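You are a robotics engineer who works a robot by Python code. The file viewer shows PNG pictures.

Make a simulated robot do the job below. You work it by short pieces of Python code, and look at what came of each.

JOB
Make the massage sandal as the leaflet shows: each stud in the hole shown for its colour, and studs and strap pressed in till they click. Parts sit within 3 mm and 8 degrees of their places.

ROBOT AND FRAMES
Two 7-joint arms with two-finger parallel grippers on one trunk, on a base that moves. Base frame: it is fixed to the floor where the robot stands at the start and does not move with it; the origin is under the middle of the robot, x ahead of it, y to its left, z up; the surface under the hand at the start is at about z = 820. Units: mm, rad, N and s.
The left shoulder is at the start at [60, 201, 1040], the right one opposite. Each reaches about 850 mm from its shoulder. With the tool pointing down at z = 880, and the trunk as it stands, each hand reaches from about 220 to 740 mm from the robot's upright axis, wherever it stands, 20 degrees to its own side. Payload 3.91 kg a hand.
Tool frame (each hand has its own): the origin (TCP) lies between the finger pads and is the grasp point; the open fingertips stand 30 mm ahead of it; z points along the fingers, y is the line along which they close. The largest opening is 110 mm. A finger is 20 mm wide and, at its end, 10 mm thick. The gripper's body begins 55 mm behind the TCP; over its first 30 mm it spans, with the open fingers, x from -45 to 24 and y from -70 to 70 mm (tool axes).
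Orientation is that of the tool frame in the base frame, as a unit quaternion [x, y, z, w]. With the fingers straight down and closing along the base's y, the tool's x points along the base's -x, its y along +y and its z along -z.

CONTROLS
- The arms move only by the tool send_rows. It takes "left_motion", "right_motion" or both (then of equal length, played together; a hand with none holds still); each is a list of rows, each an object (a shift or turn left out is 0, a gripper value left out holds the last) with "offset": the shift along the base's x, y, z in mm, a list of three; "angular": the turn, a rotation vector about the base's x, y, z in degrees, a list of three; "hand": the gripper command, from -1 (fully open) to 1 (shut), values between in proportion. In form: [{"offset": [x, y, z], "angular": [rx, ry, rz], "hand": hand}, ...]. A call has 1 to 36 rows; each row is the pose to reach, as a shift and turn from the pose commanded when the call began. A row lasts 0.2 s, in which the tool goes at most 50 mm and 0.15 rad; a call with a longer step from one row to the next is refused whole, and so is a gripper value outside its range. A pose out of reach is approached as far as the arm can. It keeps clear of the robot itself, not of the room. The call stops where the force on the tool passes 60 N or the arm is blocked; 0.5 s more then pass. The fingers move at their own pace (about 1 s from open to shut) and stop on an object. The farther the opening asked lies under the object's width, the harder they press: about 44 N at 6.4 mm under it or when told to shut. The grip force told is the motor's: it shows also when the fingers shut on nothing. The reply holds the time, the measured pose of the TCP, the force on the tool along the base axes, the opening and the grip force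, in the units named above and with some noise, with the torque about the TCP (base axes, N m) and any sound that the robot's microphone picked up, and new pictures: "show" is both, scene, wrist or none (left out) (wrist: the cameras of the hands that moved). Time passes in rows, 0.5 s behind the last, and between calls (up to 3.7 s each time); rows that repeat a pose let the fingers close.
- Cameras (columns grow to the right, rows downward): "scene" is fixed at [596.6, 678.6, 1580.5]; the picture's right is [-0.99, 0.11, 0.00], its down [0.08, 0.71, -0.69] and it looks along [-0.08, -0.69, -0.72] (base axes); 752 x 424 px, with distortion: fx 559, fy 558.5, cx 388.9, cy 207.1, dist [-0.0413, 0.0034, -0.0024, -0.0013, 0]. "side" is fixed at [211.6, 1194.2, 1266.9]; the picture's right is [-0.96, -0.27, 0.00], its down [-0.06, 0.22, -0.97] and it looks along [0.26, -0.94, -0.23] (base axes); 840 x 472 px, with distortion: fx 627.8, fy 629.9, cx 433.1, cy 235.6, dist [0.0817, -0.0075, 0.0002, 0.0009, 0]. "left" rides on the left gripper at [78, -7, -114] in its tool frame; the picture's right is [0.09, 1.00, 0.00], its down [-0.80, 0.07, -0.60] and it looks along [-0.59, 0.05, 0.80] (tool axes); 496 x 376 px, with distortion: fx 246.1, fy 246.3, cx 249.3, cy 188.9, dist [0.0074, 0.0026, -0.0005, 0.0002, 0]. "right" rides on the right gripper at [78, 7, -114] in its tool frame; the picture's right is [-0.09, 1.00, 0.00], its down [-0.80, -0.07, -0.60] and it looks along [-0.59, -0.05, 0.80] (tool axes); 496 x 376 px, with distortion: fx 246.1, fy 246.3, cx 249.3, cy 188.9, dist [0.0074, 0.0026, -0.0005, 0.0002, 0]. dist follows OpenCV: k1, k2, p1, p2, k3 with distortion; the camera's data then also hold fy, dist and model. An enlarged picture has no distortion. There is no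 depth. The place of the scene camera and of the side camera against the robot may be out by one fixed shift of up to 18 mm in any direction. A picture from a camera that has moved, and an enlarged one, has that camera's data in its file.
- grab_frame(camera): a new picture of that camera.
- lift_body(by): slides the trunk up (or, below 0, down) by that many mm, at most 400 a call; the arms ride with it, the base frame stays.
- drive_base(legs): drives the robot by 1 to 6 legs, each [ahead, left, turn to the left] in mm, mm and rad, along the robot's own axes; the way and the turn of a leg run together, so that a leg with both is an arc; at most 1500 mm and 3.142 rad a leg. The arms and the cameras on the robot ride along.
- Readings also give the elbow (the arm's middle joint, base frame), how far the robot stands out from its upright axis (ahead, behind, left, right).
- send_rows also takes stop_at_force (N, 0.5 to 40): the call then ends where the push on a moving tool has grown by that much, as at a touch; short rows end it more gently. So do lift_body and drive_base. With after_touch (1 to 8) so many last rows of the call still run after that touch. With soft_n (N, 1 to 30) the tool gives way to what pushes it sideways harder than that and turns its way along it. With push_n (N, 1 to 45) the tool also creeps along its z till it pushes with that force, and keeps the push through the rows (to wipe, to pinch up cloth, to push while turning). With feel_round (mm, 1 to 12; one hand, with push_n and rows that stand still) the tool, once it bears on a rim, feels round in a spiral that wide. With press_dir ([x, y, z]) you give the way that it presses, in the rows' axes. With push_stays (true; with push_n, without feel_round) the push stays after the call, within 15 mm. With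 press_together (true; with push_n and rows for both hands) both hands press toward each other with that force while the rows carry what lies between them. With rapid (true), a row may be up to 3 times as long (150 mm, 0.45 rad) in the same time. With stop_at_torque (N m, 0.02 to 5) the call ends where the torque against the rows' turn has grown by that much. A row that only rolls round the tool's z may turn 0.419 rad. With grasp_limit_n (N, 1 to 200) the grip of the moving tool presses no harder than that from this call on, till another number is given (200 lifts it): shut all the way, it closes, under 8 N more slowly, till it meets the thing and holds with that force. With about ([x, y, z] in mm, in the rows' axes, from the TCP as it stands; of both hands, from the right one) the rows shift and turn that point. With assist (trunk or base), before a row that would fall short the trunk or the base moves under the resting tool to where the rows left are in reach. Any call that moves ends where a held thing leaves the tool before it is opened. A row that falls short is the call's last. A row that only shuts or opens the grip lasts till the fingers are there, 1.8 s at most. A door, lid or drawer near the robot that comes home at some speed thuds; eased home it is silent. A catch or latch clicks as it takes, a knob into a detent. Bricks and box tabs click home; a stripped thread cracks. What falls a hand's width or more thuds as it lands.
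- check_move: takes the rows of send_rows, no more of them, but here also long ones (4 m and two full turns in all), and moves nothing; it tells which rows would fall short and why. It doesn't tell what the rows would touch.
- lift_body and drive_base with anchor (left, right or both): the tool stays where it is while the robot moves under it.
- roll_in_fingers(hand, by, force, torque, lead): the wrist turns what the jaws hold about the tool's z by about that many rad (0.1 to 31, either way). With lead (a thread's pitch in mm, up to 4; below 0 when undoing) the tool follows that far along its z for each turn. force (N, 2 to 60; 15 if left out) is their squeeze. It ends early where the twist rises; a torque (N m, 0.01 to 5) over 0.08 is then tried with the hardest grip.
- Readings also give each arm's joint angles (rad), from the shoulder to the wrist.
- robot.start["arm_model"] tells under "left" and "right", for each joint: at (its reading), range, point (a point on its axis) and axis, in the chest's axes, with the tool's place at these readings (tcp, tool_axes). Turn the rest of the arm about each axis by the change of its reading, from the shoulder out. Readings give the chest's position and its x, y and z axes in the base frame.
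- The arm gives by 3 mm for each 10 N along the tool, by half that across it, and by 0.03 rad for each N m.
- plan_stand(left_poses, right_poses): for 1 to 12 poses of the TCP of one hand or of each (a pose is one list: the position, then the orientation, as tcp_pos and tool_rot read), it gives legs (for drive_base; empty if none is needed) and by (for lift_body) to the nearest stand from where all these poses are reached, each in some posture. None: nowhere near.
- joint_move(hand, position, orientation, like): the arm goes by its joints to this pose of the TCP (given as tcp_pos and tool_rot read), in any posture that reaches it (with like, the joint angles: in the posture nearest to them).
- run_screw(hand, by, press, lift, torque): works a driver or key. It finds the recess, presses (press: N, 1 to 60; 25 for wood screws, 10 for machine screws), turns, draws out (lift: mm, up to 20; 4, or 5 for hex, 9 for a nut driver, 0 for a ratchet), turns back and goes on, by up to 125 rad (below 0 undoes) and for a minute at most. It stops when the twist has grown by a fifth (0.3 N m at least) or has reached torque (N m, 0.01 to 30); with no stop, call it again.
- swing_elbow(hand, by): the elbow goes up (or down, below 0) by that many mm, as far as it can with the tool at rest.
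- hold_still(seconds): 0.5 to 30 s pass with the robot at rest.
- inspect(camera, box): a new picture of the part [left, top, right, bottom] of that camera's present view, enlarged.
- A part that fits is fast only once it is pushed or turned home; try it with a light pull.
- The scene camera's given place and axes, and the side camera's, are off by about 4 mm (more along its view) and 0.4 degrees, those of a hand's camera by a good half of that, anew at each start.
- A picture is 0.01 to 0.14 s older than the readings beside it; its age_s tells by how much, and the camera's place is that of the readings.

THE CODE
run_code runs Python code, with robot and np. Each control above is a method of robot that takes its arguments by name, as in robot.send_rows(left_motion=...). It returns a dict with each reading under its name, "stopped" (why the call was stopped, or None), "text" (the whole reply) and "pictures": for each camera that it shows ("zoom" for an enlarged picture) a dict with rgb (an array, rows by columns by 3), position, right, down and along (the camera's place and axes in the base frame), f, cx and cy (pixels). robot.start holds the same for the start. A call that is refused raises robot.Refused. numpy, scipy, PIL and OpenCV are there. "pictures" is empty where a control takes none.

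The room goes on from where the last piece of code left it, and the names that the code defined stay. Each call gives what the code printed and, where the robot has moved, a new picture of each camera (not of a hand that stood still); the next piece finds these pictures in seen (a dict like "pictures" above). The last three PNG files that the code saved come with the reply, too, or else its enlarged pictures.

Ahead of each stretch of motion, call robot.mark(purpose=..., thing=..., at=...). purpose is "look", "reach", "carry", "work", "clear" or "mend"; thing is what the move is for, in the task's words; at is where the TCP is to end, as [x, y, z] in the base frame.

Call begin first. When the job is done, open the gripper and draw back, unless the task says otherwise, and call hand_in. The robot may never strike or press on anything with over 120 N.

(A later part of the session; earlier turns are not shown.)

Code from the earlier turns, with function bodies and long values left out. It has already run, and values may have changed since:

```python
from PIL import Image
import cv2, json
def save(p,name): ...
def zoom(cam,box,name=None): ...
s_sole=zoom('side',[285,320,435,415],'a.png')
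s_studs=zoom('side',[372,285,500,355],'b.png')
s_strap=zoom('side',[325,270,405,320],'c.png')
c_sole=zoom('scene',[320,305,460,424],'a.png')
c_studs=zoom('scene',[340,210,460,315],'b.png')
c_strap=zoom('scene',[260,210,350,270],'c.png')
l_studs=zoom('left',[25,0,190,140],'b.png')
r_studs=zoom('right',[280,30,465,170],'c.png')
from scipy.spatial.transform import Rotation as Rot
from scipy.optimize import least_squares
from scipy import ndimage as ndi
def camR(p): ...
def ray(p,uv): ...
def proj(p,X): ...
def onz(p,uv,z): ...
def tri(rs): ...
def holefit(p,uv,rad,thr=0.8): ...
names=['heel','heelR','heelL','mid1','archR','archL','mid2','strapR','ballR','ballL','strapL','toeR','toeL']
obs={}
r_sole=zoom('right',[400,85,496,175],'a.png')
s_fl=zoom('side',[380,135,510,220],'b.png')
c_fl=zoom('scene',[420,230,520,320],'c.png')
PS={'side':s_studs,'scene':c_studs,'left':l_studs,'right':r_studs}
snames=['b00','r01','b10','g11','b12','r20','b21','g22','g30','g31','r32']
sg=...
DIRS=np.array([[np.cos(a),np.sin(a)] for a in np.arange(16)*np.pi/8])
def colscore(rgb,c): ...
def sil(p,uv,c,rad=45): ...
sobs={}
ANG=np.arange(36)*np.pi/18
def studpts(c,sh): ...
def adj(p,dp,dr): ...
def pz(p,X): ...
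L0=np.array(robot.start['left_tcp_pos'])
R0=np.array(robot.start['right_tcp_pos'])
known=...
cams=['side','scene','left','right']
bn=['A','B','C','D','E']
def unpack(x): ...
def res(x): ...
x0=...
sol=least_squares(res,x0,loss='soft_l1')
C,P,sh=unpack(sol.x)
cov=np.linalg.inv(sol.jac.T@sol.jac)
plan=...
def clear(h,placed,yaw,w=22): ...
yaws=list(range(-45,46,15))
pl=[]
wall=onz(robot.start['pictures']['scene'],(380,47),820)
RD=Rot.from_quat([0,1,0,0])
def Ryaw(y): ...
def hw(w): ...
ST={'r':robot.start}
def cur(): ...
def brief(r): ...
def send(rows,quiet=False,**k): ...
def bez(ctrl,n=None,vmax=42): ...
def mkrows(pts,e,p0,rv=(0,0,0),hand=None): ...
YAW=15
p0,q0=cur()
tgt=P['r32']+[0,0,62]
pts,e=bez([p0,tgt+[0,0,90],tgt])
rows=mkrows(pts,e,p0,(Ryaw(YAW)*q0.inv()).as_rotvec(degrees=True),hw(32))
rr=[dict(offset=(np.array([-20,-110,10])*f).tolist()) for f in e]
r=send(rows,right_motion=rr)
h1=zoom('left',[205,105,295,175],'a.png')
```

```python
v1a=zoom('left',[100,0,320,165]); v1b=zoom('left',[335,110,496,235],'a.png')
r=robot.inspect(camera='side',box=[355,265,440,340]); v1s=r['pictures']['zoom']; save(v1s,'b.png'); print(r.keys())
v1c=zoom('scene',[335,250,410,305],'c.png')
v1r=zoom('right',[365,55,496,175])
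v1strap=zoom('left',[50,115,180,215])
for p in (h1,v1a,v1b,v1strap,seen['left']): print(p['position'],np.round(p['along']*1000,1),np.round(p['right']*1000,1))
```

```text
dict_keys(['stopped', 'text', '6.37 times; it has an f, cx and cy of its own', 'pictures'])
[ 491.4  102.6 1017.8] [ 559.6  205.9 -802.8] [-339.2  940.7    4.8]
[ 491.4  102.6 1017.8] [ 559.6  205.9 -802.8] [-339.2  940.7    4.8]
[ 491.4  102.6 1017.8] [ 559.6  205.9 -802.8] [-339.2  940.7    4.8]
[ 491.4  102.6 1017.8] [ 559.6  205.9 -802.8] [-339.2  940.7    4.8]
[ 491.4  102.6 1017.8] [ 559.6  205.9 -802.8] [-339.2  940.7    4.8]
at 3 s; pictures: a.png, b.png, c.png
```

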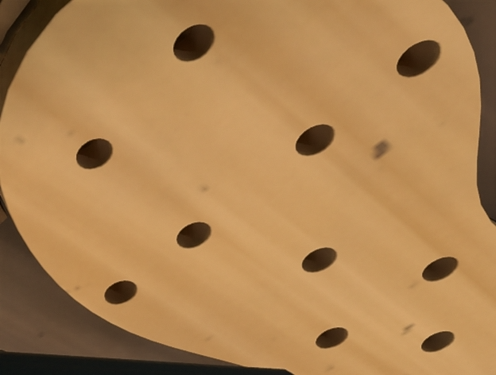

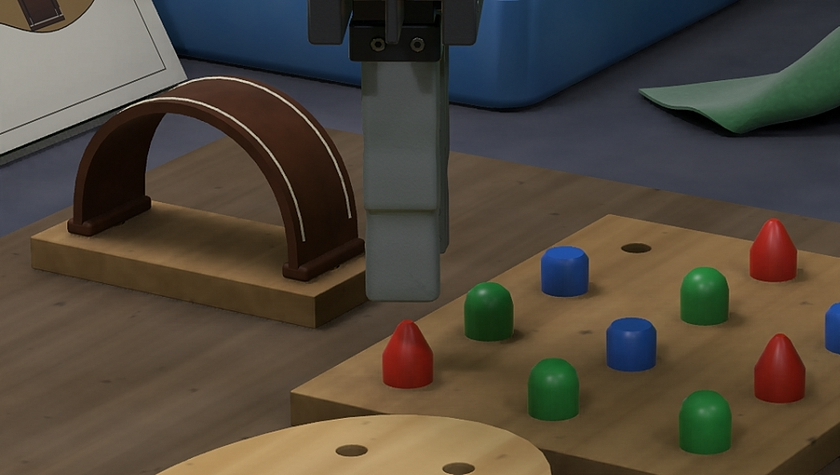

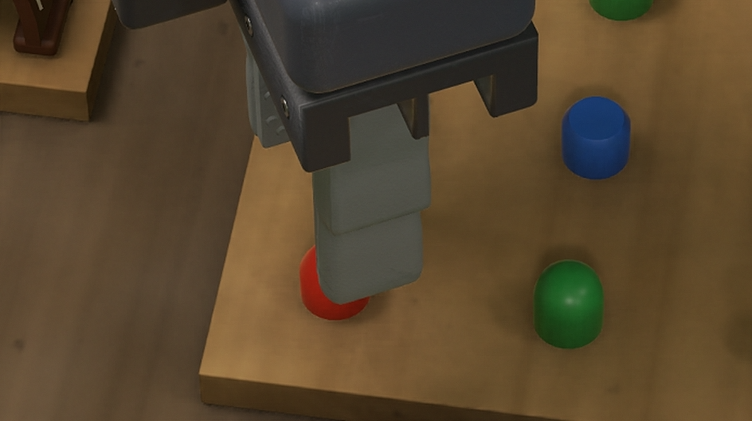

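```python
# observations: (cam, view, name, pic, data, sigma)
PO=[(c,0,n,p,uv,0.6 if ax is not None else 1.2) for (c,n),(p,uv,ax) in obs.items()]
SO=[(c,0,n,p,s,2) for (c,n),(p,s) in sobs.items()]
for n,uv in dict(toeR=(194,42),toeL=(94,153),strapR=(418,58),ballR=(315,139),ballL=(194,235),strapL=(121,292),mid2=(319,260),archR=(440,268),archL=(332,338),mid1=(438,341)).items():
    PO.append(('left',1,n,v1b,holefit(v1b,uv,30)[0],0.8))
for n in ['r32','g22','g31','b21','b12']:
    SO.append(('left',1,n,v1a,sil(v1a,pz(v1a,P[n]+[0,0,8])[0],n[0],60),2))
for n in ['b00','b10','r01','g11','b21','b12','g22','r32','r20','g31']:
    SO.append(('right',1,n,v1r,sil(v1r,pz(v1r,P[n]+[0,0,8])[0],n[0],45),2))
p1,q1=cur()
known+= [('side',v1s,p1+q1.apply([0,16.1+9,29.7]),(402,301)),('scene',v1c,p1+q1.apply([0,16.1+9.5,29.5]),(379,293))]
def Mx(p): return np.array([p['right'],p['down'],p['along']]).T
def adjc(p,c,v=None):
    M=Mx(p); dp=M@c[:3]; dr=M@c[3:]/1000
    if v is not None: dp=dp+v[:3]; dr=dr+v[3:]/1000
    return adj(p,dp,dr)
def ba():
    views=sorted({(o[0],o[1]) for o in PO+SO if o[0] in('left','right')})
    def unp(x):
        C={c:x[6*j:6*j+6] for j,c in enumerate(cams)}; i=24
        V={v:x[i+6*j:i+6*j+6] for j,v in enumerate(views)}; i+=6*len(views)
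        zs,zb=x[i:i+2];i+=2;Q={}
        for n in names: Q[n]=np.r_[x[i:i+2],zs];i+=2
        for n in bn+snames: Q[n]=np.r_[x[i:i+2],zb];i+=2
        return C,V,Q,x[i:]
    def f(x):
        C,V,Q,s=unp(x)
        a,b=Mx(s_sole)@C['side'][:3],Mx(c_sole)@C['scene'][:3]
        r=[(a+b)/20,(a-b)/4.5,C['side'][3:]/5,C['scene'][3:]/5]
        for c in('left','right'): r+=[C[c][:3]/[1.5,1.5,2.5],C[c][3:]/3]
        for v in V.values(): r+=[v[:3]/.3,v[3:]/1.]
        for c,v,n,p,uv,sg_ in PO: r.append((pz(adjc(p,C[c],V.get((c,v))),Q[n])[0]-uv)/sg_)
        SP={c:studpts(c,s) for c in 'rgb'}
        for c,v,n,p,d,sg_ in SO: r.append(((pz(adjc(p,C[c],V.get((c,v))),Q[n]+SP[n[0]])@DIRS.T).max(0)-d)/sg_)
        for c,p,X,uv in known: r.append((pz(adjc(p,C[c]),X)[0]-uv)/2)
        return np.concatenate(r)
    x0=np.r_[np.zeros(24+6*len(views)),P['heel'][2],P['A'][2],np.concatenate([P[n][:2] for n in names+bn+snames]),sh]
    so=least_squares(f,x0); so=least_squares(f,so.x,loss='soft_l1')
    print(so.cost,len(so.fun),so.fun[-2*len(known):]*2)
    return unp(so.x)
CC,V,P,sh=ba()
print(CC,V,sh)
for n in P: print(n,P[n])
```

```text
40.367581340466245 1090 [-3.23  0.79 -0.47  1.05 -0.46 -0.31  1.8  -0.4   0.12  0.78  2.    0.7  -0.48 -3.06]
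{'side': array([ 9.99, -4.29, 13.4 ,  0.87,  3.6 , -2.62]), 'scene': array([  5.69, -11.48,   9.68,   2.04,  -2.91,  -7.42]), 'left': array([-0.44, -1.27,  4.52,  1.95, -4.66,  0.26]), 'right': array([-0.17, -0.06,  5.82,  0.39, -2.77,  5.  ])} {('left', 0): array([ 0.08,  0.07,  0.01, -0.03, -0.21,  0.13]), ('left', 1): array([-0.07, -0.11, -0.06, -0.29,  0.32, -0.33]), ('right', 0): array([-0.12,  0.09, -0.09, -0.02,  1.  ,  0.08]), ('right', 1): array([ 0.15, -0.1 ,  0.06,  0.01, -0.89, -0.5 ])} [ 7.14 10.46  5.94 12.18  8.92 16.04  7.68 18.43]
heel [584.   404.48 852.7 ]
heelR [560.9  382.55 852.7 ]
heelL [593.79 374.07 852.7 ]
mid1 [572.38 350.65 852.7 ]
archR [550.93 327.25 852.7 ]
archL [581.89 319.28 852.7 ]
mid2 [559.7  292.98 852.7 ]
strapR [505.8  269.63 852.7 ]
ballR [530.45 263.31 852.7 ]
ballL [564.32 254.61 852.7 ]
strapL [588.05 248.5  852.7 ]
toeR [519.97 218.52 852.7 ]
toeL [551.96 214.41 852.7 ]
A [548.78 -32.07 839.83]
B [404.6    4.72 839.83]
C [450.15 184.01 839.83]
D [594.59 147.1  839.83]
E [531.47  -2.19 839.83]
b00 [434.71  22.66 839.83]
r01 [483.09  10.15 839.83]
b10 [445.9   66.23 839.83]
g11 [494.3   53.81 839.83]
b12 [542.7   41.34 839.83]
r20 [457.1  109.78 839.83]
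b21 [505.47  97.41 839.83]
g22 [553.94  84.86 839.83]
g30 [468.26 153.39 839.83]
g31 [516.69 141.02 839.83]
r32 [565.01 128.46 839.83]
at 3 s; pictures: none, as the robot has not moved
```

```python
GZ=31.7
p0,q0=cur(); tgt=P['r32']+[0,0,GZ]
pts,e=bez([p0,np.r_[tgt[:2],p0[2]-12],tgt],n=4)
r=send(mkrows(pts,e,p0,(Ryaw(YAW)*q0.inv()).as_rotvec(degrees=True))); print(tgt)
p0,q0=cur()
if np.linalg.norm(p0-tgt)<1.3:
    r=send([dict(hand=1.0)])
zoom('left',[205,115,295,185],'a.png'); g1=zoom('side',[355,285,440,345],'b.png')
```

```text
clock: 4.5 | left_tcp_pos: [564.4, 128.8, 870.3] | left_tool_rot: [-0.133, 0.991, -0.001, 0.001] | left_force: [1.0, 0.3, -0.1] | left_torque: [-0.01, -0.02, -0.01] | left_width: 32.6 | left_grip_force: 0.1 | left joints allow a turn about the tool's z of: [4.014, -3.142]
[565.01 128.46 871.53]
at 5 s; pictures: scene, left, side, a.png, b.png
```

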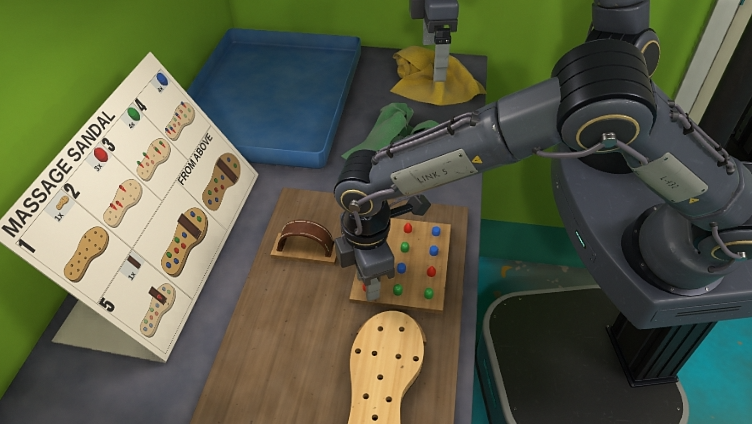

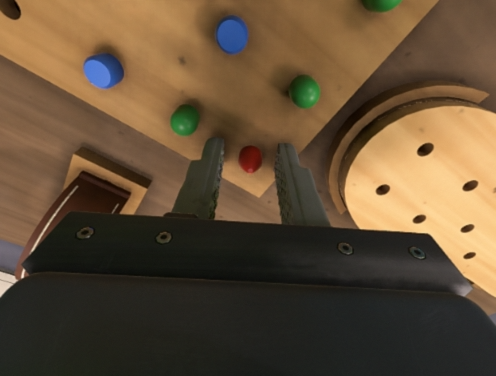

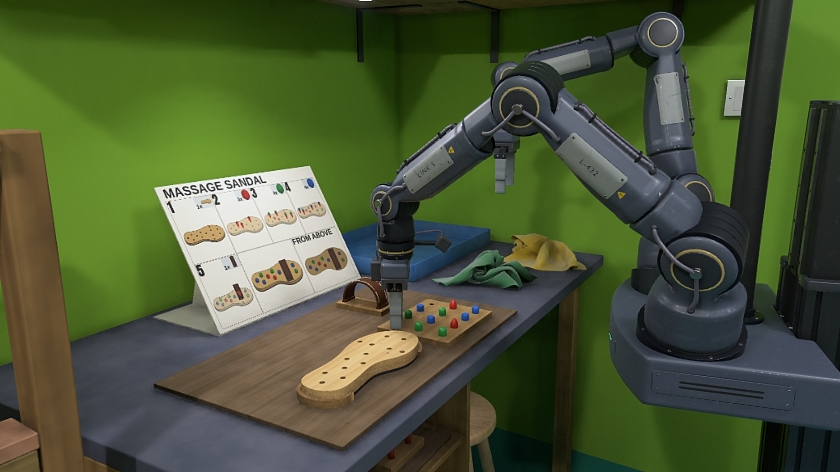

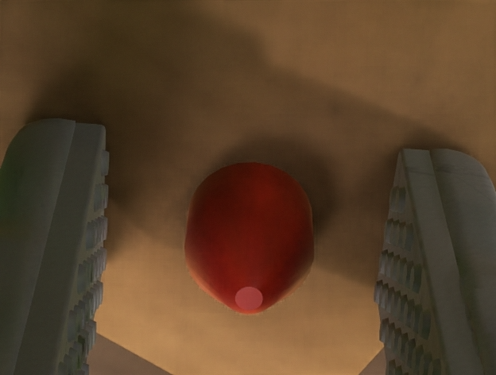

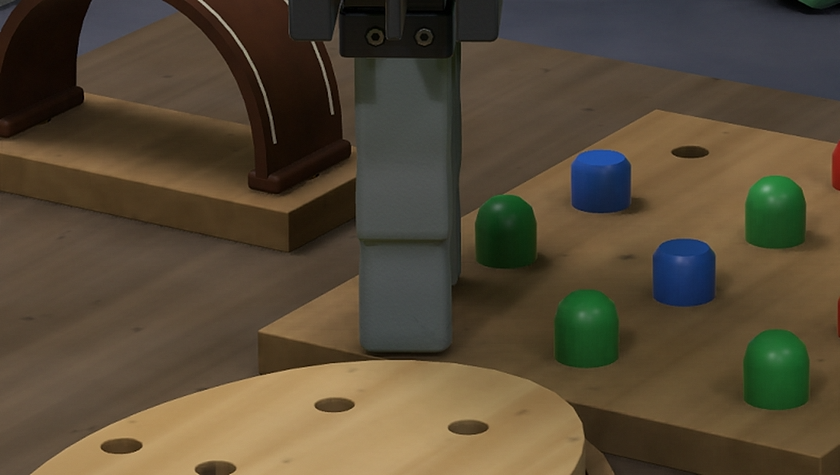

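```python
r=send([dict(offset=[0.4,-0.2,1.3]),dict(offset=[0.4,-0.2,1.3],hand=1.0)])
pg,qg=cur(); off=qg.inv().apply(P['r32']-pg); print('in hand',off)
hA=zoom('left',[205,115,295,185])
assert 9<r['left_width']<16
def carry(h,hz=20,dxy=(0,0,0)):
    p0,q0=cur(); tgt=P[h]+[0,0,GZ+hz]+np.array(dxy)
    robot.mark(purpose='carry',thing=THING,at=(P[h]+[0,0,GZ]).tolist())
    a=p0+[0,0,15]; top=tgt[2]+45
    pts,e=bez([a,np.r_[a[:2],top],np.r_[a[:2],top],np.r_[tgt[:2],top],np.r_[tgt[:2],top],tgt],vmax=44)
    rows=[dict(offset=[0,0,3]),dict(offset=[0,0,9]),dict(offset=[0,0,15])]+mkrows(pts,e,p0,(Ryaw(YAW)*q0.inv()).as_rotvec(degrees=True)*0.5)
    r=send(rows); print('aim',tgt); return r
THING='red stud'
r=carry('mid1')
hB=zoom('left',[205,115,295,185],'a.png')
uv=proj(seen['side'],P['mid1']+[8,11,10])[0]; sB=zoom('side',[uv[0]-60,uv[1]-35,uv[0]+60,uv[1]+35],'b.png')
v2=zoom('left',[110,60,330,215],'c.png')
```

```text
clock: 5.4 | left_tcp_pos: [564.2, 129.2, 872.8] | left_tool_rot: [-0.133, 0.991, -0.001, 0.001] | left_force: [-0.6, -0.1, 0.0] | left_torque: [0.03, 0.03, 0.0] | left_width: 13.5 | left_grip_force: 43.7 | left joints allow a turn about the tool's z of: [4.014, -3.142]
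in hand [-0.53 -0.85 32.98]
clock: 7.8 | left_tcp_pos: [572.2, 313.6, 941.7] | left_tool_rot: [-0.134, 0.991, -0.003, 0.001] | left_force: [-0.7, 0.2, 0.3] | left_torque: [-0.01, 0.0, 0.02] | left_width: 0.0 | left_grip_force: 30.0 | left joints allow a turn about the tool's z of: [3.491, -3.491] | heard: thud | stopped in row 11 (left hand): the held thing left the tool; the commanded pose is now the measured one
aim [572.38 350.65 904.4 ]
at 8 s; pictures: scene, left, side, a.png, b.png, c.png
```

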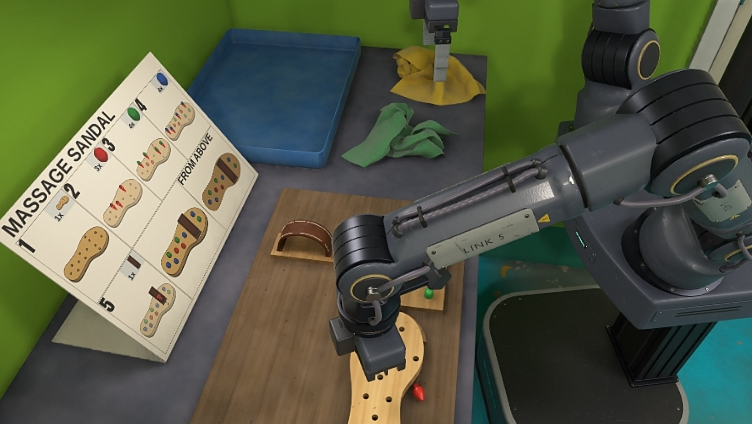

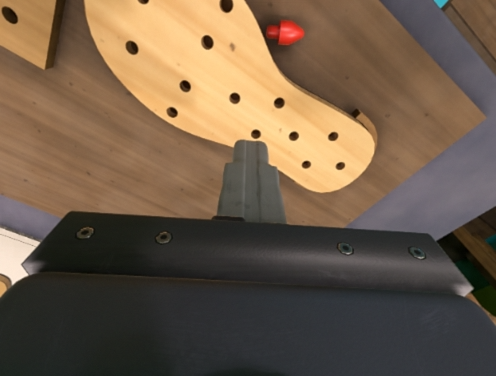

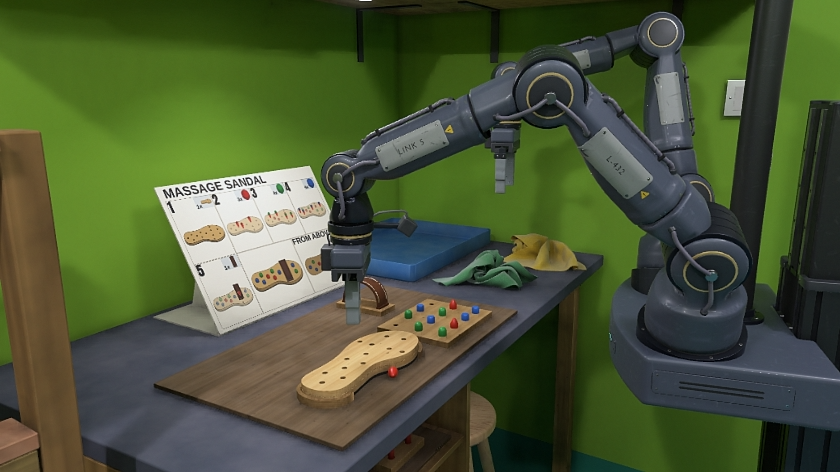

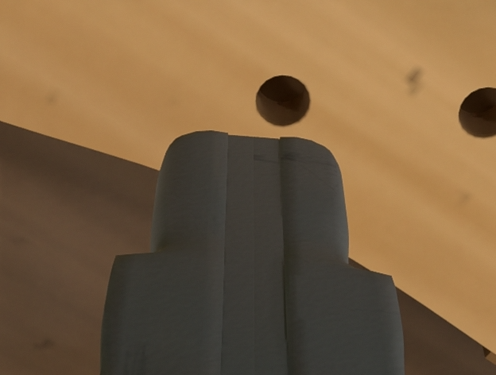

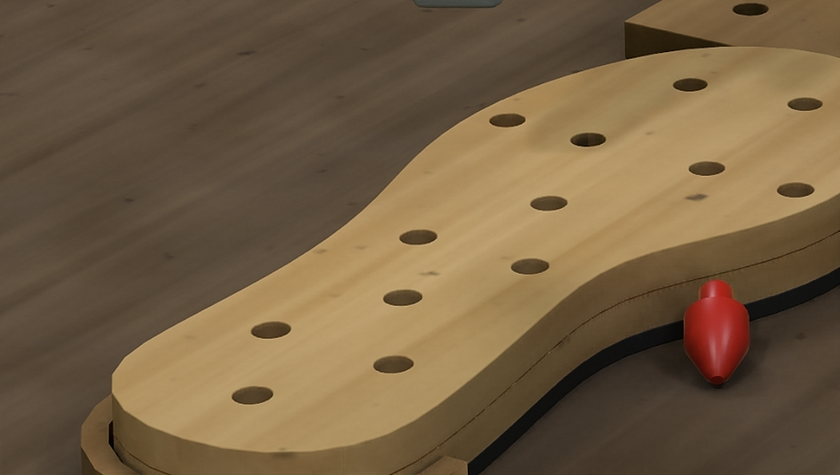

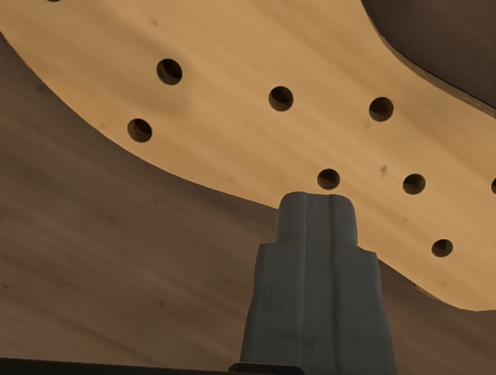

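```python
save(hA,'a.png')
f1=robot.grab_frame(camera='left'); print(f1['text'])
f2=robot.grab_frame(camera='side')
save(f1['pictures']['left'],'b.png'); save(f2['pictures']['side'],'c.png')
```

```text
taken
at 8 s; pictures: a.png, b.png, c.png
```

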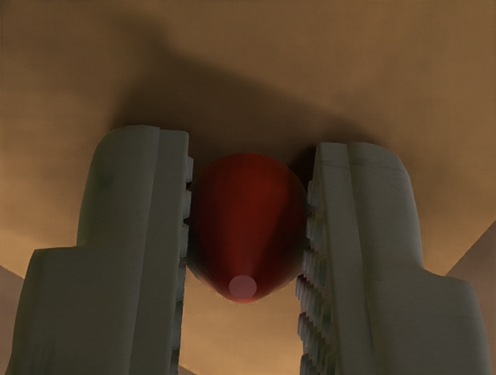

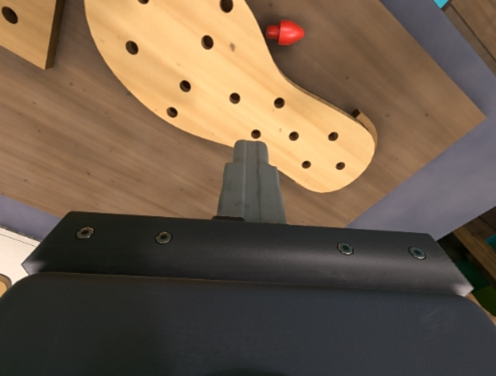

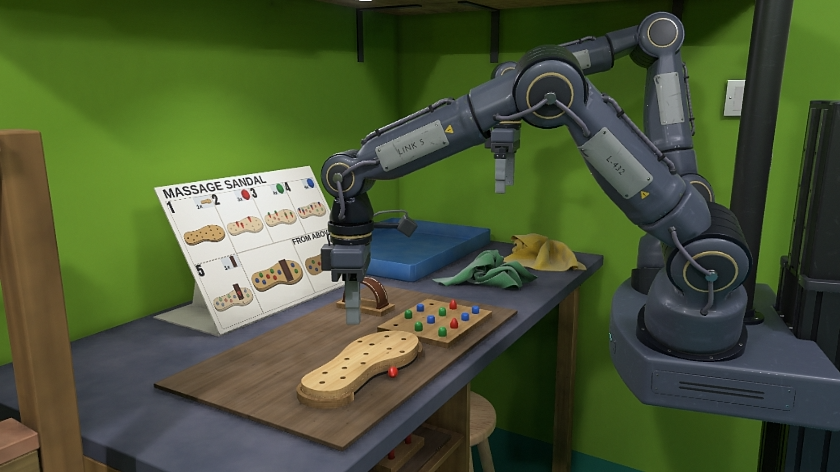

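```python
def A(p,c): return adjc(p,CC[c])
print(tri([ray(A(seen['left'],'left'),(287,32)),ray(A(seen['side'],'side'),(392.5,371)),ray(A(seen['scene'],'scene'),(419,392))]))
r=robot.hold_still(seconds=0.5); ST['r']=r; brief(r)
save(robot.grab_frame(camera='left')['pictures']['left'],'a.png')
```

```text
(array([506.41, 315.42, 839.91]), [np.float64(0.7739436255546325), np.float64(0.344591936697509), np.float64(0.6609910197598142)])
clock: 8.7 | left_tcp_pos: [571.8, 313.3, 941.9] | left_tool_rot: [-0.134, 0.991, -0.003, 0.002] | left_force: [0.4, 0.2, 0.2] | left_mean force: [0.25, 0.08, -0.14] | left_torque: [0.0, 0.01, 0.01] | left_width: 0.0 | left_grip_force: 29.1
at 9 s; pictures: scene, side, a.png
```

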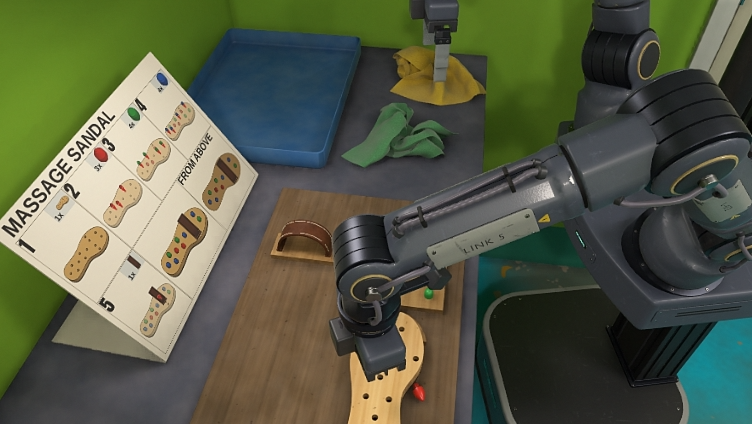

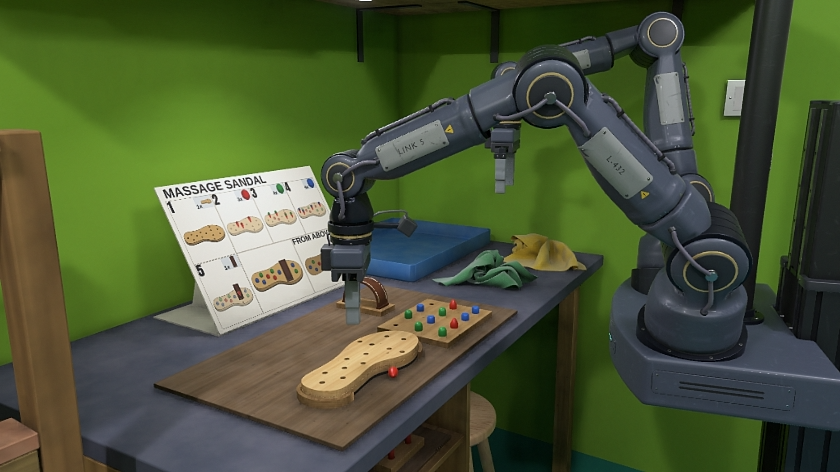

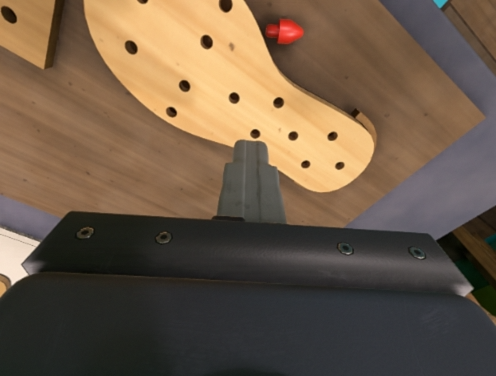

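```python
d_l=zoom('left',[245,2,325,62],'a.png'); d_s=zoom('side',[345,345,445,400],'b.png'); d_c=zoom('scene',[375,365,465,418],'c.png')
v2=zoom('left',[120,0,380,195])
p=robot.start['pictures']
for a,b in [((517,309),(469,208)),]:
    print('mat',tri([ray(A(p['side'],'side'),a),ray(A(seen['scene'],'scene'),b)]))
print('mat',tri([ray(A(p['side'],'side'),(342,445)),ray(A(seen['left'],'left'),(486,120))]) if 'left' in seen else None)
print('edge',[onz(A(p['scene'],'scene'),uv,820) for uv in [(483,150),(472,420)]])
```

```text
mat (array([361.24, -38.38, 833.56]), [np.float64(0.32782792285871926), np.float64(0.3278279228587695)])
mat (array([504.92, 516.04, 831.6 ]), [np.float64(0.19917364177807725), np.float64(0.19917364177789945)])
edge [array([ 292.89, -215.31,  820.  ]), array([437.01, 354.93, 820.  ])]
at 9 s; pictures: a.png, b.png, c.png
```

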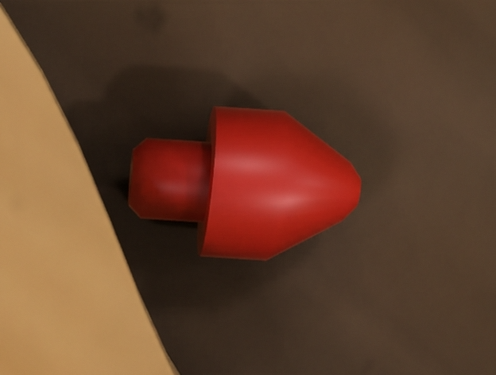

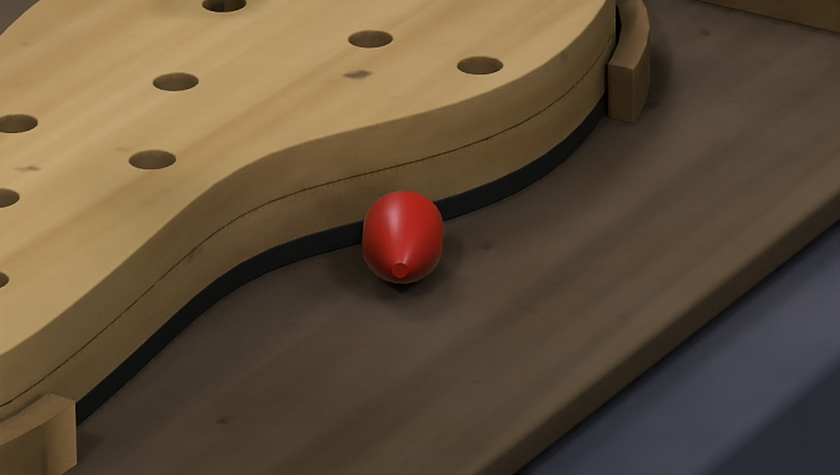

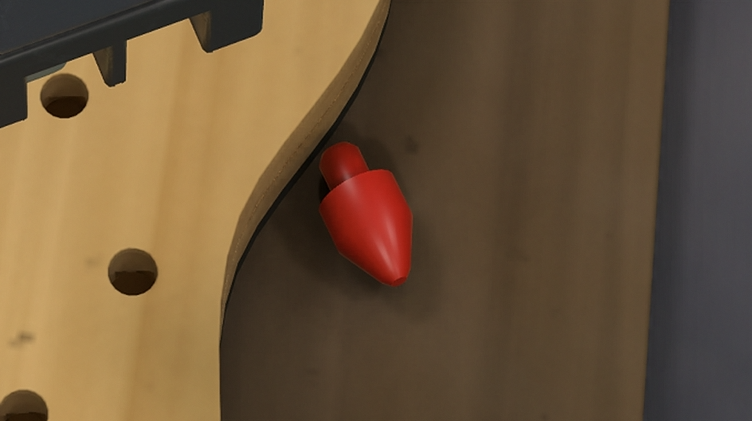

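```python
def redpts(Lp=8,rp=4,hc=8,H=18.5,rt=1.5,R=7.1,ch=1.2):
    prof=[(rp-ch,-Lp),(rp,-Lp+ch),(R,0),(R,hc),(rt,H)]
    return np.array([[r*np.cos(a),r*np.sin(a),h] for r,h in prof for a in ANG])
def axrot(az,el): return Rot.from_euler('z',az,degrees=True)*Rot.from_euler('y',90-el,degrees=True)
dd=[(A(d_l,'left'),sil(d_l,(250,150),'r',150)),(A(d_s,'side'),sil(d_s,(415,230),'r',90)),(A(d_c,'scene'),sil(d_c,(385,205),'r',110))]
def f(x):
    X=axrot(x[3],x[4]).apply(redpts(*x[5:]))+x[:3]
    return np.concatenate([(pz(p,X)@DIRS.T).max(0)-s for p,s in dd])
so=least_squares(f,[506,312,840,110,0,8,4,8,18.5,1.5,7.1]); print(so.x,np.abs(so.fun).max())
pv=A(v2,'left')
for n in names:
    uv=pz(pv,P[n])[0]
    if 15<uv[0]<480 and 15<uv[1]<360:
        c,ax=holefit(v2,uv,22); print(n,onz(pv,c,P[n][2])-P[n]); PO.append(('left',2,n,v2,c,0.8))
# top view of the site
def topview(p,z,x0,x1,y0,y1,s=5):
    xs=np.arange(x1,x0,-1/s); ys=np.arange(y1,y0,-1/s)
    Xg,Yg=np.meshgrid(xs,ys,indexing='ij'); X=np.c_[Xg.ravel(),Yg.ravel(),np.full(Xg.size,z)]
    uv=pz(p,X).astype(np.float32).reshape(*Xg.shape,2)
    im=cv2.remap(p['rgb'],uv[...,0],uv[...,1],cv2.INTER_LINEAR).copy()
    for x in range(x0,x1+1,20): cv2.line(im,(0,(x1-x)*s),(12,(x1-x)*s),(255,255,255)); cv2.putText(im,str(x),(14,(x1-x)*s+4),0,.4,(255,255,255))
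    for y in range(y0,y1+1,20): cv2.line(im,((y1-y)*s,0),((y1-y)*s,12),(255,255,255)); cv2.putText(im,str(y),((y1-y)*s-12,24),0,.4,(255,255,255))
    return im
im=topview(pv,852.7,460,620,230,420)
X=axrot(*so.x[3:5]).apply(redpts(*so.x[5:]))+so.x[:3]
for q in X: cv2.circle(im,(int((420-q[1])*5),int((620-q[0])*5)),1,(0,255,255))
Image.fromarray(im).save('a.png')
```

```text
[507.42 310.89 837.43 107.42   2.37   9.9    3.89   6.92  17.07   1.87   7.48] 4.151296511375051
heel [-0.41  1.61  0.  ]
heelR [-0.56  1.41  0.  ]
heelL [-0.27  1.49  0.  ]
mid1 [-0.42  1.3   0.  ]
archR [-0.52  1.13  0.  ]
archL [-0.27  1.16  0.  ]
mid2 [-0.33  0.96  0.  ]
ballR [-0.4   0.77  0.  ]
ballL [-0.21  0.8   0.  ]
strapL [-0.05  0.89  0.  ]
toeL [-0.1   0.61  0.  ]
at 9 s; pictures: a.png
```

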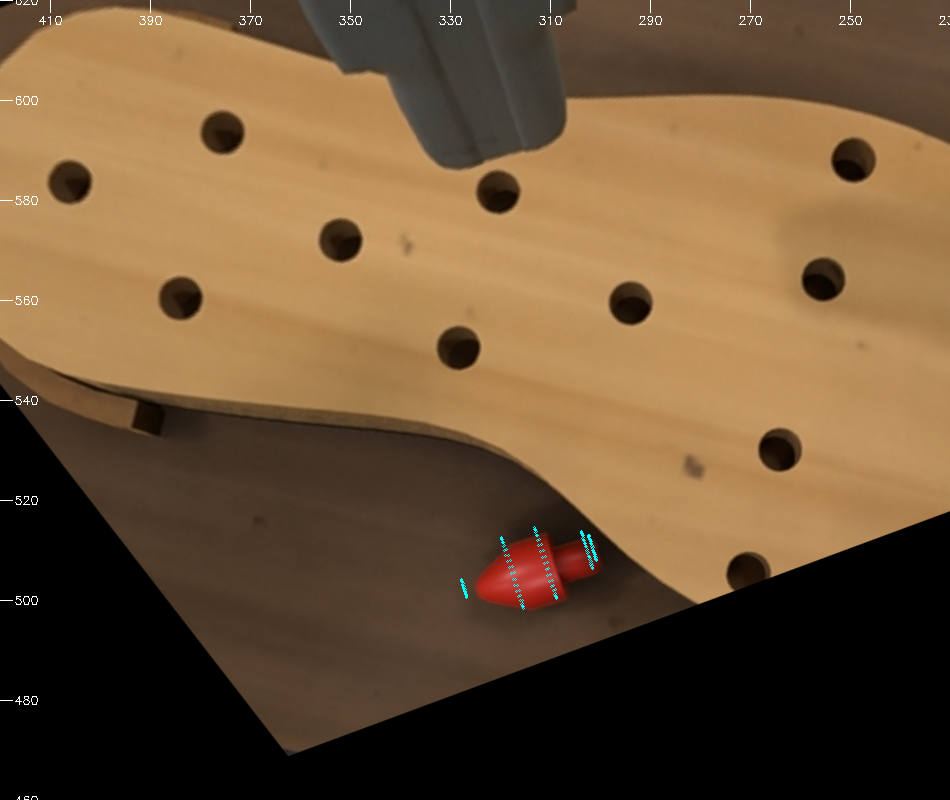

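```python
CC,V,P,sh=ba(); print(CC['left'],V)
for n in ['heel','mid1','archR','ballL','r20','r01']: print(n,P[n])
GZ=31.0
def reach(s,w=30,rise=0):
    p0,q0=cur(); tgt=P[s]+[0,0,GZ+8]
    robot.mark(purpose='reach',thing=THING,at=(P[s]+[0,0,GZ]).tolist())
    top=max(p0[2]+rise,945)
    ctrl=[p0]+([np.r_[p0[:2],top]]*2 if rise else [])+[np.r_[tgt[:2],top]]*2+[tgt+[0,0,20],tgt]
    pts,e=bez(ctrl,vmax=44)
    r=send(mkrows(pts,e,p0,(Ryaw(YAW)*q0.inv()).as_rotvec(degrees=True),hw(w))); print('aim',tgt)
def settle(s):
    p0,q0=cur(); tgt=P[s]+[0,0,GZ]; d=tgt-p0
    r=send([dict(offset=(d*[1,1,.6]).tolist()),dict(offset=d.tolist())]); print('aim',tgt)
reach('r20'); settle('r20')
r=send([dict(hand=1.0)],grasp_limit_n=10)
BOX=[205,115,295,185]
k0=zoom('left',BOX)
robot.mark(purpose='carry',thing=THING,at=(P['mid1']+[0,0,GZ]).tolist())
r=send([dict(offset=[0,0,z]) for z in (0.5,1,1.5,2,2.5,3,3.5,4)])
k1=zoom('left',BOX)
Image.fromarray(np.hstack([k0['rgb'],k1['rgb']])).save('a.png')
```

```text
44.49414746718558 1118 [-3.41  0.75 -0.94  0.95 -0.04 -0.23  2.05 -0.33 -0.06  0.94  1.97  0.57 -0.5  -3.19]
[-0.79 -1.34  4.67  2.12 -4.39  0.04] {('left', 0): array([ 0.01,  0.19,  0.17,  0.17, -0.14,  0.5 ]), ('left', 1): array([-0.15,  0.06,  0.02,  0.12,  0.39,  0.04]), ('left', 2): array([ 0.19, -0.45, -0.32, -0.72, -0.18, -0.86]), ('right', 0): array([-0.13,  0.09, -0.09, -0.  ,  1.02,  0.1 ]), ('right', 1): array([ 0.16, -0.1 ,  0.06, -0.  , -0.96, -0.5 ])}
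heel [583.79 404.6  852.66]
mid1 [572.24 350.7  852.66]
archR [550.79 327.27 852.66]
ballL [564.25 254.6  852.66]
r20 [457.11 109.7  839.8 ]
r01 [483.16  10.1  839.8 ]
clock: 11.0 | left_tcp_pos: [457.2, 106.7, 877.2] | left_tool_rot: [-0.13, 0.991, 0.001, -0.002] | left_force: [0.0, -0.8, 0.5] | left_torque: [-0.01, 0.01, 0.03] | left_width: 30.1 | left_grip_force: 0.0 | left joints allow a turn about the tool's z of: [4.363, -3.316]
aim [457.11 109.7  878.8 ]
clock: 11.7 | left_tcp_pos: [457.8, 111.8, 871.1] | left_tool_rot: [-0.13, 0.991, 0.001, -0.002] | left_force: [-0.2, 0.1, -0.6] | left_torque: [-0.02, 0.01, 0.03] | left_width: 30.1 | left_grip_force: 0.1 | left joints allow a turn about the tool's z of: [4.363, -3.316]
aim [457.11 109.7  870.8 ]
clock: 13.3 | left_tcp_pos: [458.0, 111.6, 871.3] | left_tool_rot: [-0.13, 0.991, 0.001, -0.001] | left_force: [-0.2, -0.3, 2.1] | left_mean force: [-0.17, 0.18, 0.35] | left_torque: [0.03, -0.02, 0.0] | left_width: 14.2 | left_grip_force: 7.0 | left joints allow a turn about the tool's z of: [4.363, -3.316]
clock: 15.1 | left_tcp_pos: [457.7, 112.1, 875.1] | left_tool_rot: [-0.13, 0.991, 0.001, -0.001] | left_force: [-0.2, -0.1, -0.8] | left_torque: [-0.02, -0.02, -0.03] | left_width: 14.2 | left_grip_force: 6.7 | left joints allow a turn about the tool's z of: [4.363, -3.316]
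at 15 s; pictures: scene, left, side, a.png
```

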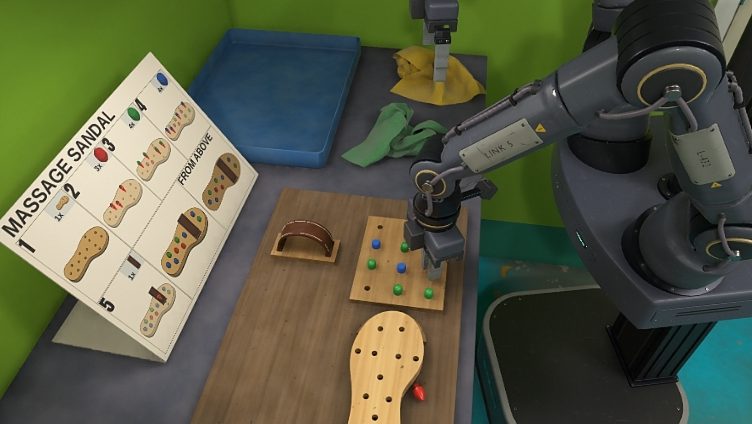

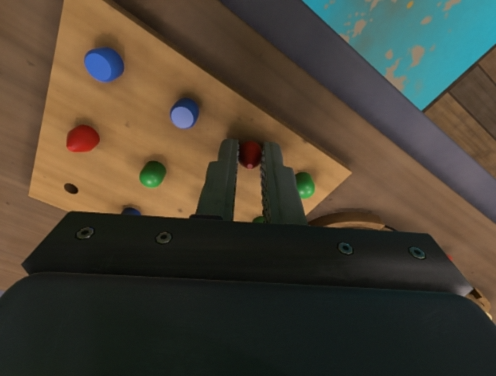

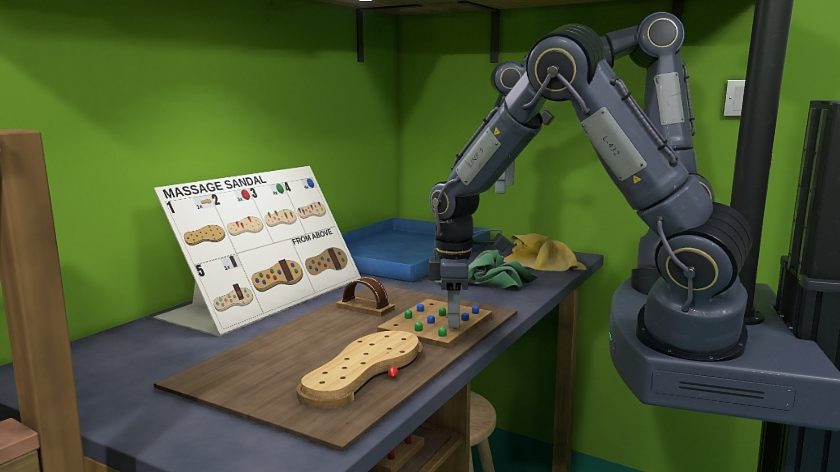

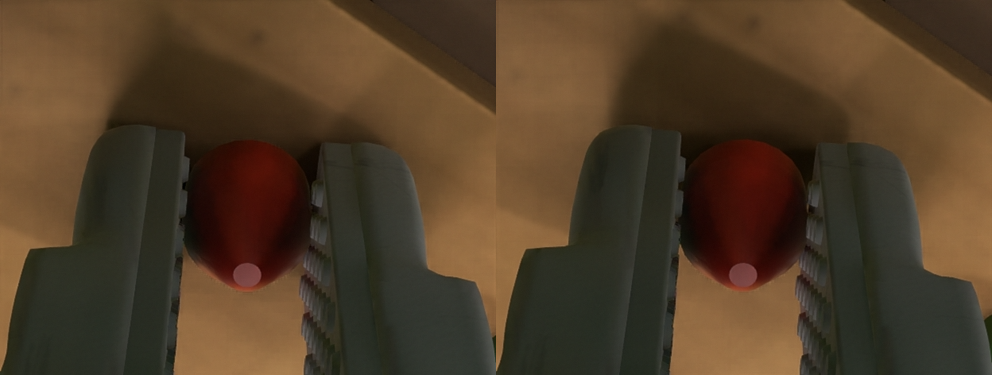

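```python
def carry(h,hz=17,lift=13,top=930):
    p0,q0=cur(); tgt=P[h]+[0,0,GZ+hz]
    robot.mark(purpose='carry',thing=THING,at=(P[h]+[0,0,GZ]).tolist())
    a=p0+[0,0,lift]; b=tgt+[0,0,3]
    pts,e=bez([a,np.r_[a[:2],top],np.r_[a[:2],top],np.r_[a[:2],top],np.r_[b[:2],top],np.r_[b[:2],top],np.r_[b[:2],top],b],vmax=40)
    rows=[dict(offset=[0,0,lift*f]) for f in (.2,.6,1)]+mkrows(pts,e,p0)+[dict(offset=(tgt-p0+[0,0,z]).tolist()) for z in (1,0)]
    r=send(rows); print('aim',tgt); return r
def inhand(c,zt=GZ):
    """stud's head-base centre in the base frame, from the hand camera"""
    z=zoom('left',BOX); p=A(z,'left'); p0,q0=cur()
    s=sil(z,(248,200),c,110); pts=studpts(c,sh)*[1,1,-1]
    use=[2,3,4,5,6,10,11,12,13,14]
    f=lambda x:((pz(p,p0+q0.apply(pts+[x[0],x[1],zt]))@DIRS.T).max(0)-s)[use]
    so=least_squares(f,[0,0]); return so.x,so.fun,z
def holes_seen(excl=(),box=[130,30,370,210]):
    z=zoom('left',box); p=A(z,'left'); out={}
    p0,q0=cur()
    fing=pz(p,p0+q0.apply([[x,y*w,zz] for x in(-12,12) for y in(-1,1) for w,zz in((22,32),(27,4),(30,-50))]+[[0,0,44]])).astype(np.float32)
    hull=cv2.convexHull(fing)
    for n in names:
        if n in excl: continue
        uv=pz(p,P[n])[0]
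        if not(20<uv[0]<476 and 20<uv[1]<355) or cv2.pointPolygonTest(hull,tuple(map(float,uv)),True)>-10: continue
        h=holefit(z,uv,26)
        if h is None: continue
        out[n]=onz(p,h[0],P[n][2])-P[n]
    return out,z
def sidez(X,name=None,hw_=55):
    uv=proj(A(robot.start['pictures']['side'],'side'),X)[0]
    return zoom('side',[uv[0]-hw_,uv[1]-hw_*.56,uv[0]+hw_,uv[1]+hw_*.56],name)
print(inhand('r',31.5)[:2])
r=carry('mid1',lift=9)
x,fu,z=inhand('r',31.5); print(x,fu); save(z,'a.png')
o,z=holes_seen(); print(o); save(z,'b.png')
sB=sidez(P['mid1']+[0,0,10],'c.png')
```

```text
(array([ 1.47, -1.18]), array([ 0.39, -2.96, -2.93, -3.71,  0.09, -2.11, -1.95, -1.58, -1.77, -2.94]))
clock: 18.8 | left_tcp_pos: [572.1, 349.0, 900.2] | left_tool_rot: [-0.13, 0.991, 0.001, -0.001] | left_force: [0.8, 0.9, -1.0] | left_torque: [-0.02, 0.01, -0.01] | left_width: 14.2 | left_grip_force: 6.8 | left joints allow a turn about the tool's z of: [3.491, -3.491]
aim [572.24 350.7  900.66]
[ 2.3 -0.2] [  4.81  -2.25  -7.4  -10.3   -5.67  -1.07   2.23  -3.88 -11.09  -8.94]
{'heelR': array([-0.5 , -0.17,  0.  ]), 'archR': array([-0.45,  0.11,  0.  ]), 'mid2': array([-0.47,  0.22,  0.  ])}
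at 19 s; pictures: scene, left, side, a.png, b.png, c.png
```

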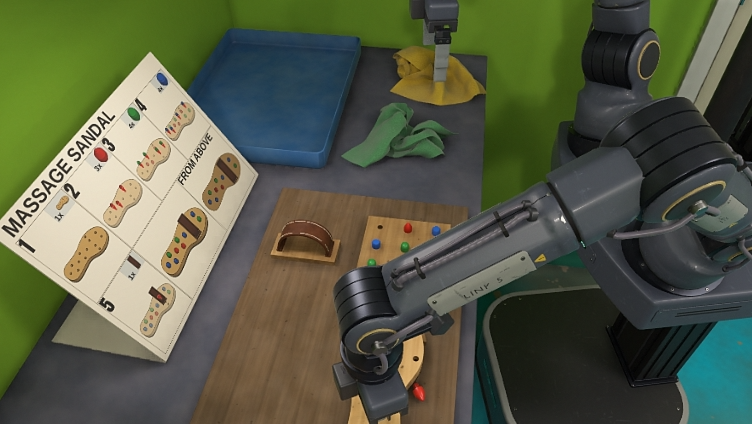

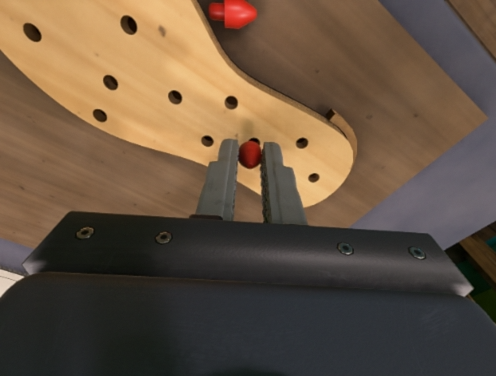

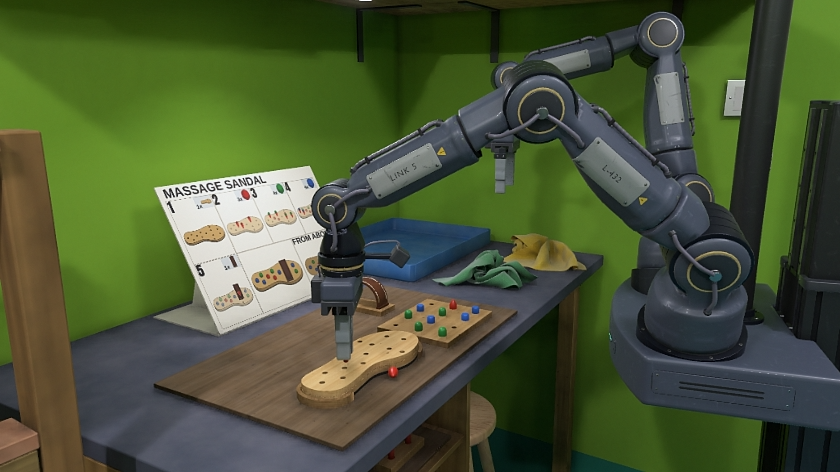

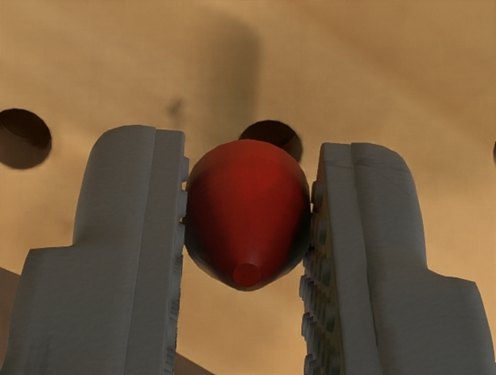

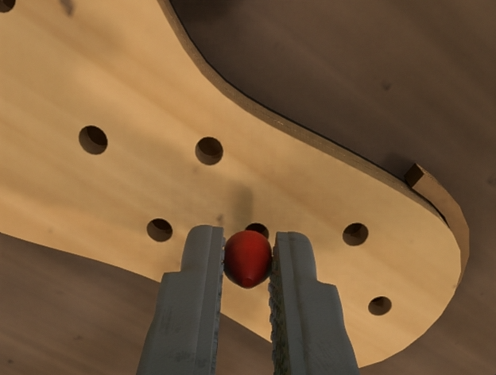

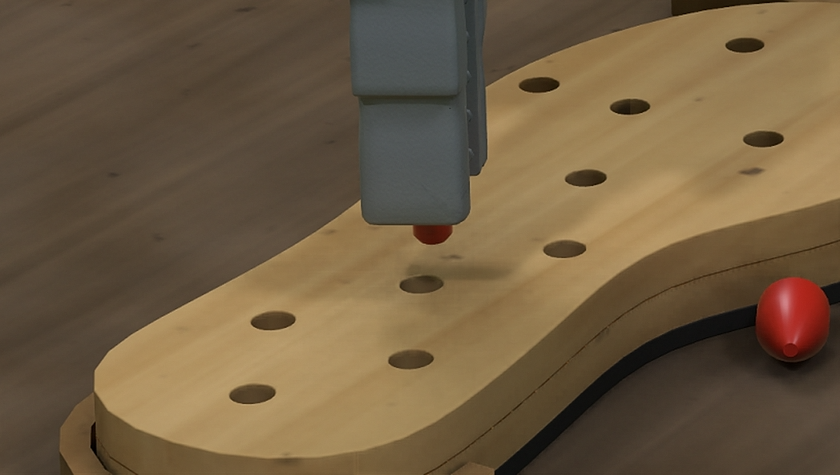

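```python
r=send([dict(offset=[0.9,1.8,-1.5]),dict(offset=[1.3,2.7,-3]),dict(offset=[1.3,2.7,-4])])
p0,q0=cur()
o,z=holes_seen(); dh=np.median(list(o.values()),axis=0)
err=P['mid1']+dh-(p0+q0.apply([1.8,-0.7,40])); print(dh,err)
if np.linalg.norm(err[:2])<1.0:
    r=send([dict(offset=[err[0]*.7,err[1]*.7,-z]) for z in (2,4,6,8,10,11.5,13)],stop_at_force=5)
x,fu,z=inhand('r',31.5); save(z,'a.png')
sB=sidez(P['mid1']+[0,0,10],'c.png')
```

```text
clock: 19.7 | left_tcp_pos: [573.7, 352.5, 897.3] | left_tool_rot: [-0.13, 0.991, 0.001, -0.001] | left_force: [-0.4, 0.3, 0.0] | left_torque: [-0.01, 0.01, -0.02] | left_width: 14.2 | left_grip_force: 6.8 | left joints allow a turn about the tool's z of: [3.491, -3.491]
[ 0.16 -0.65  0.  ] [ 0.34 -1.38 -4.64]
at 20 s; pictures: scene, left, side, a.png, c.png
```

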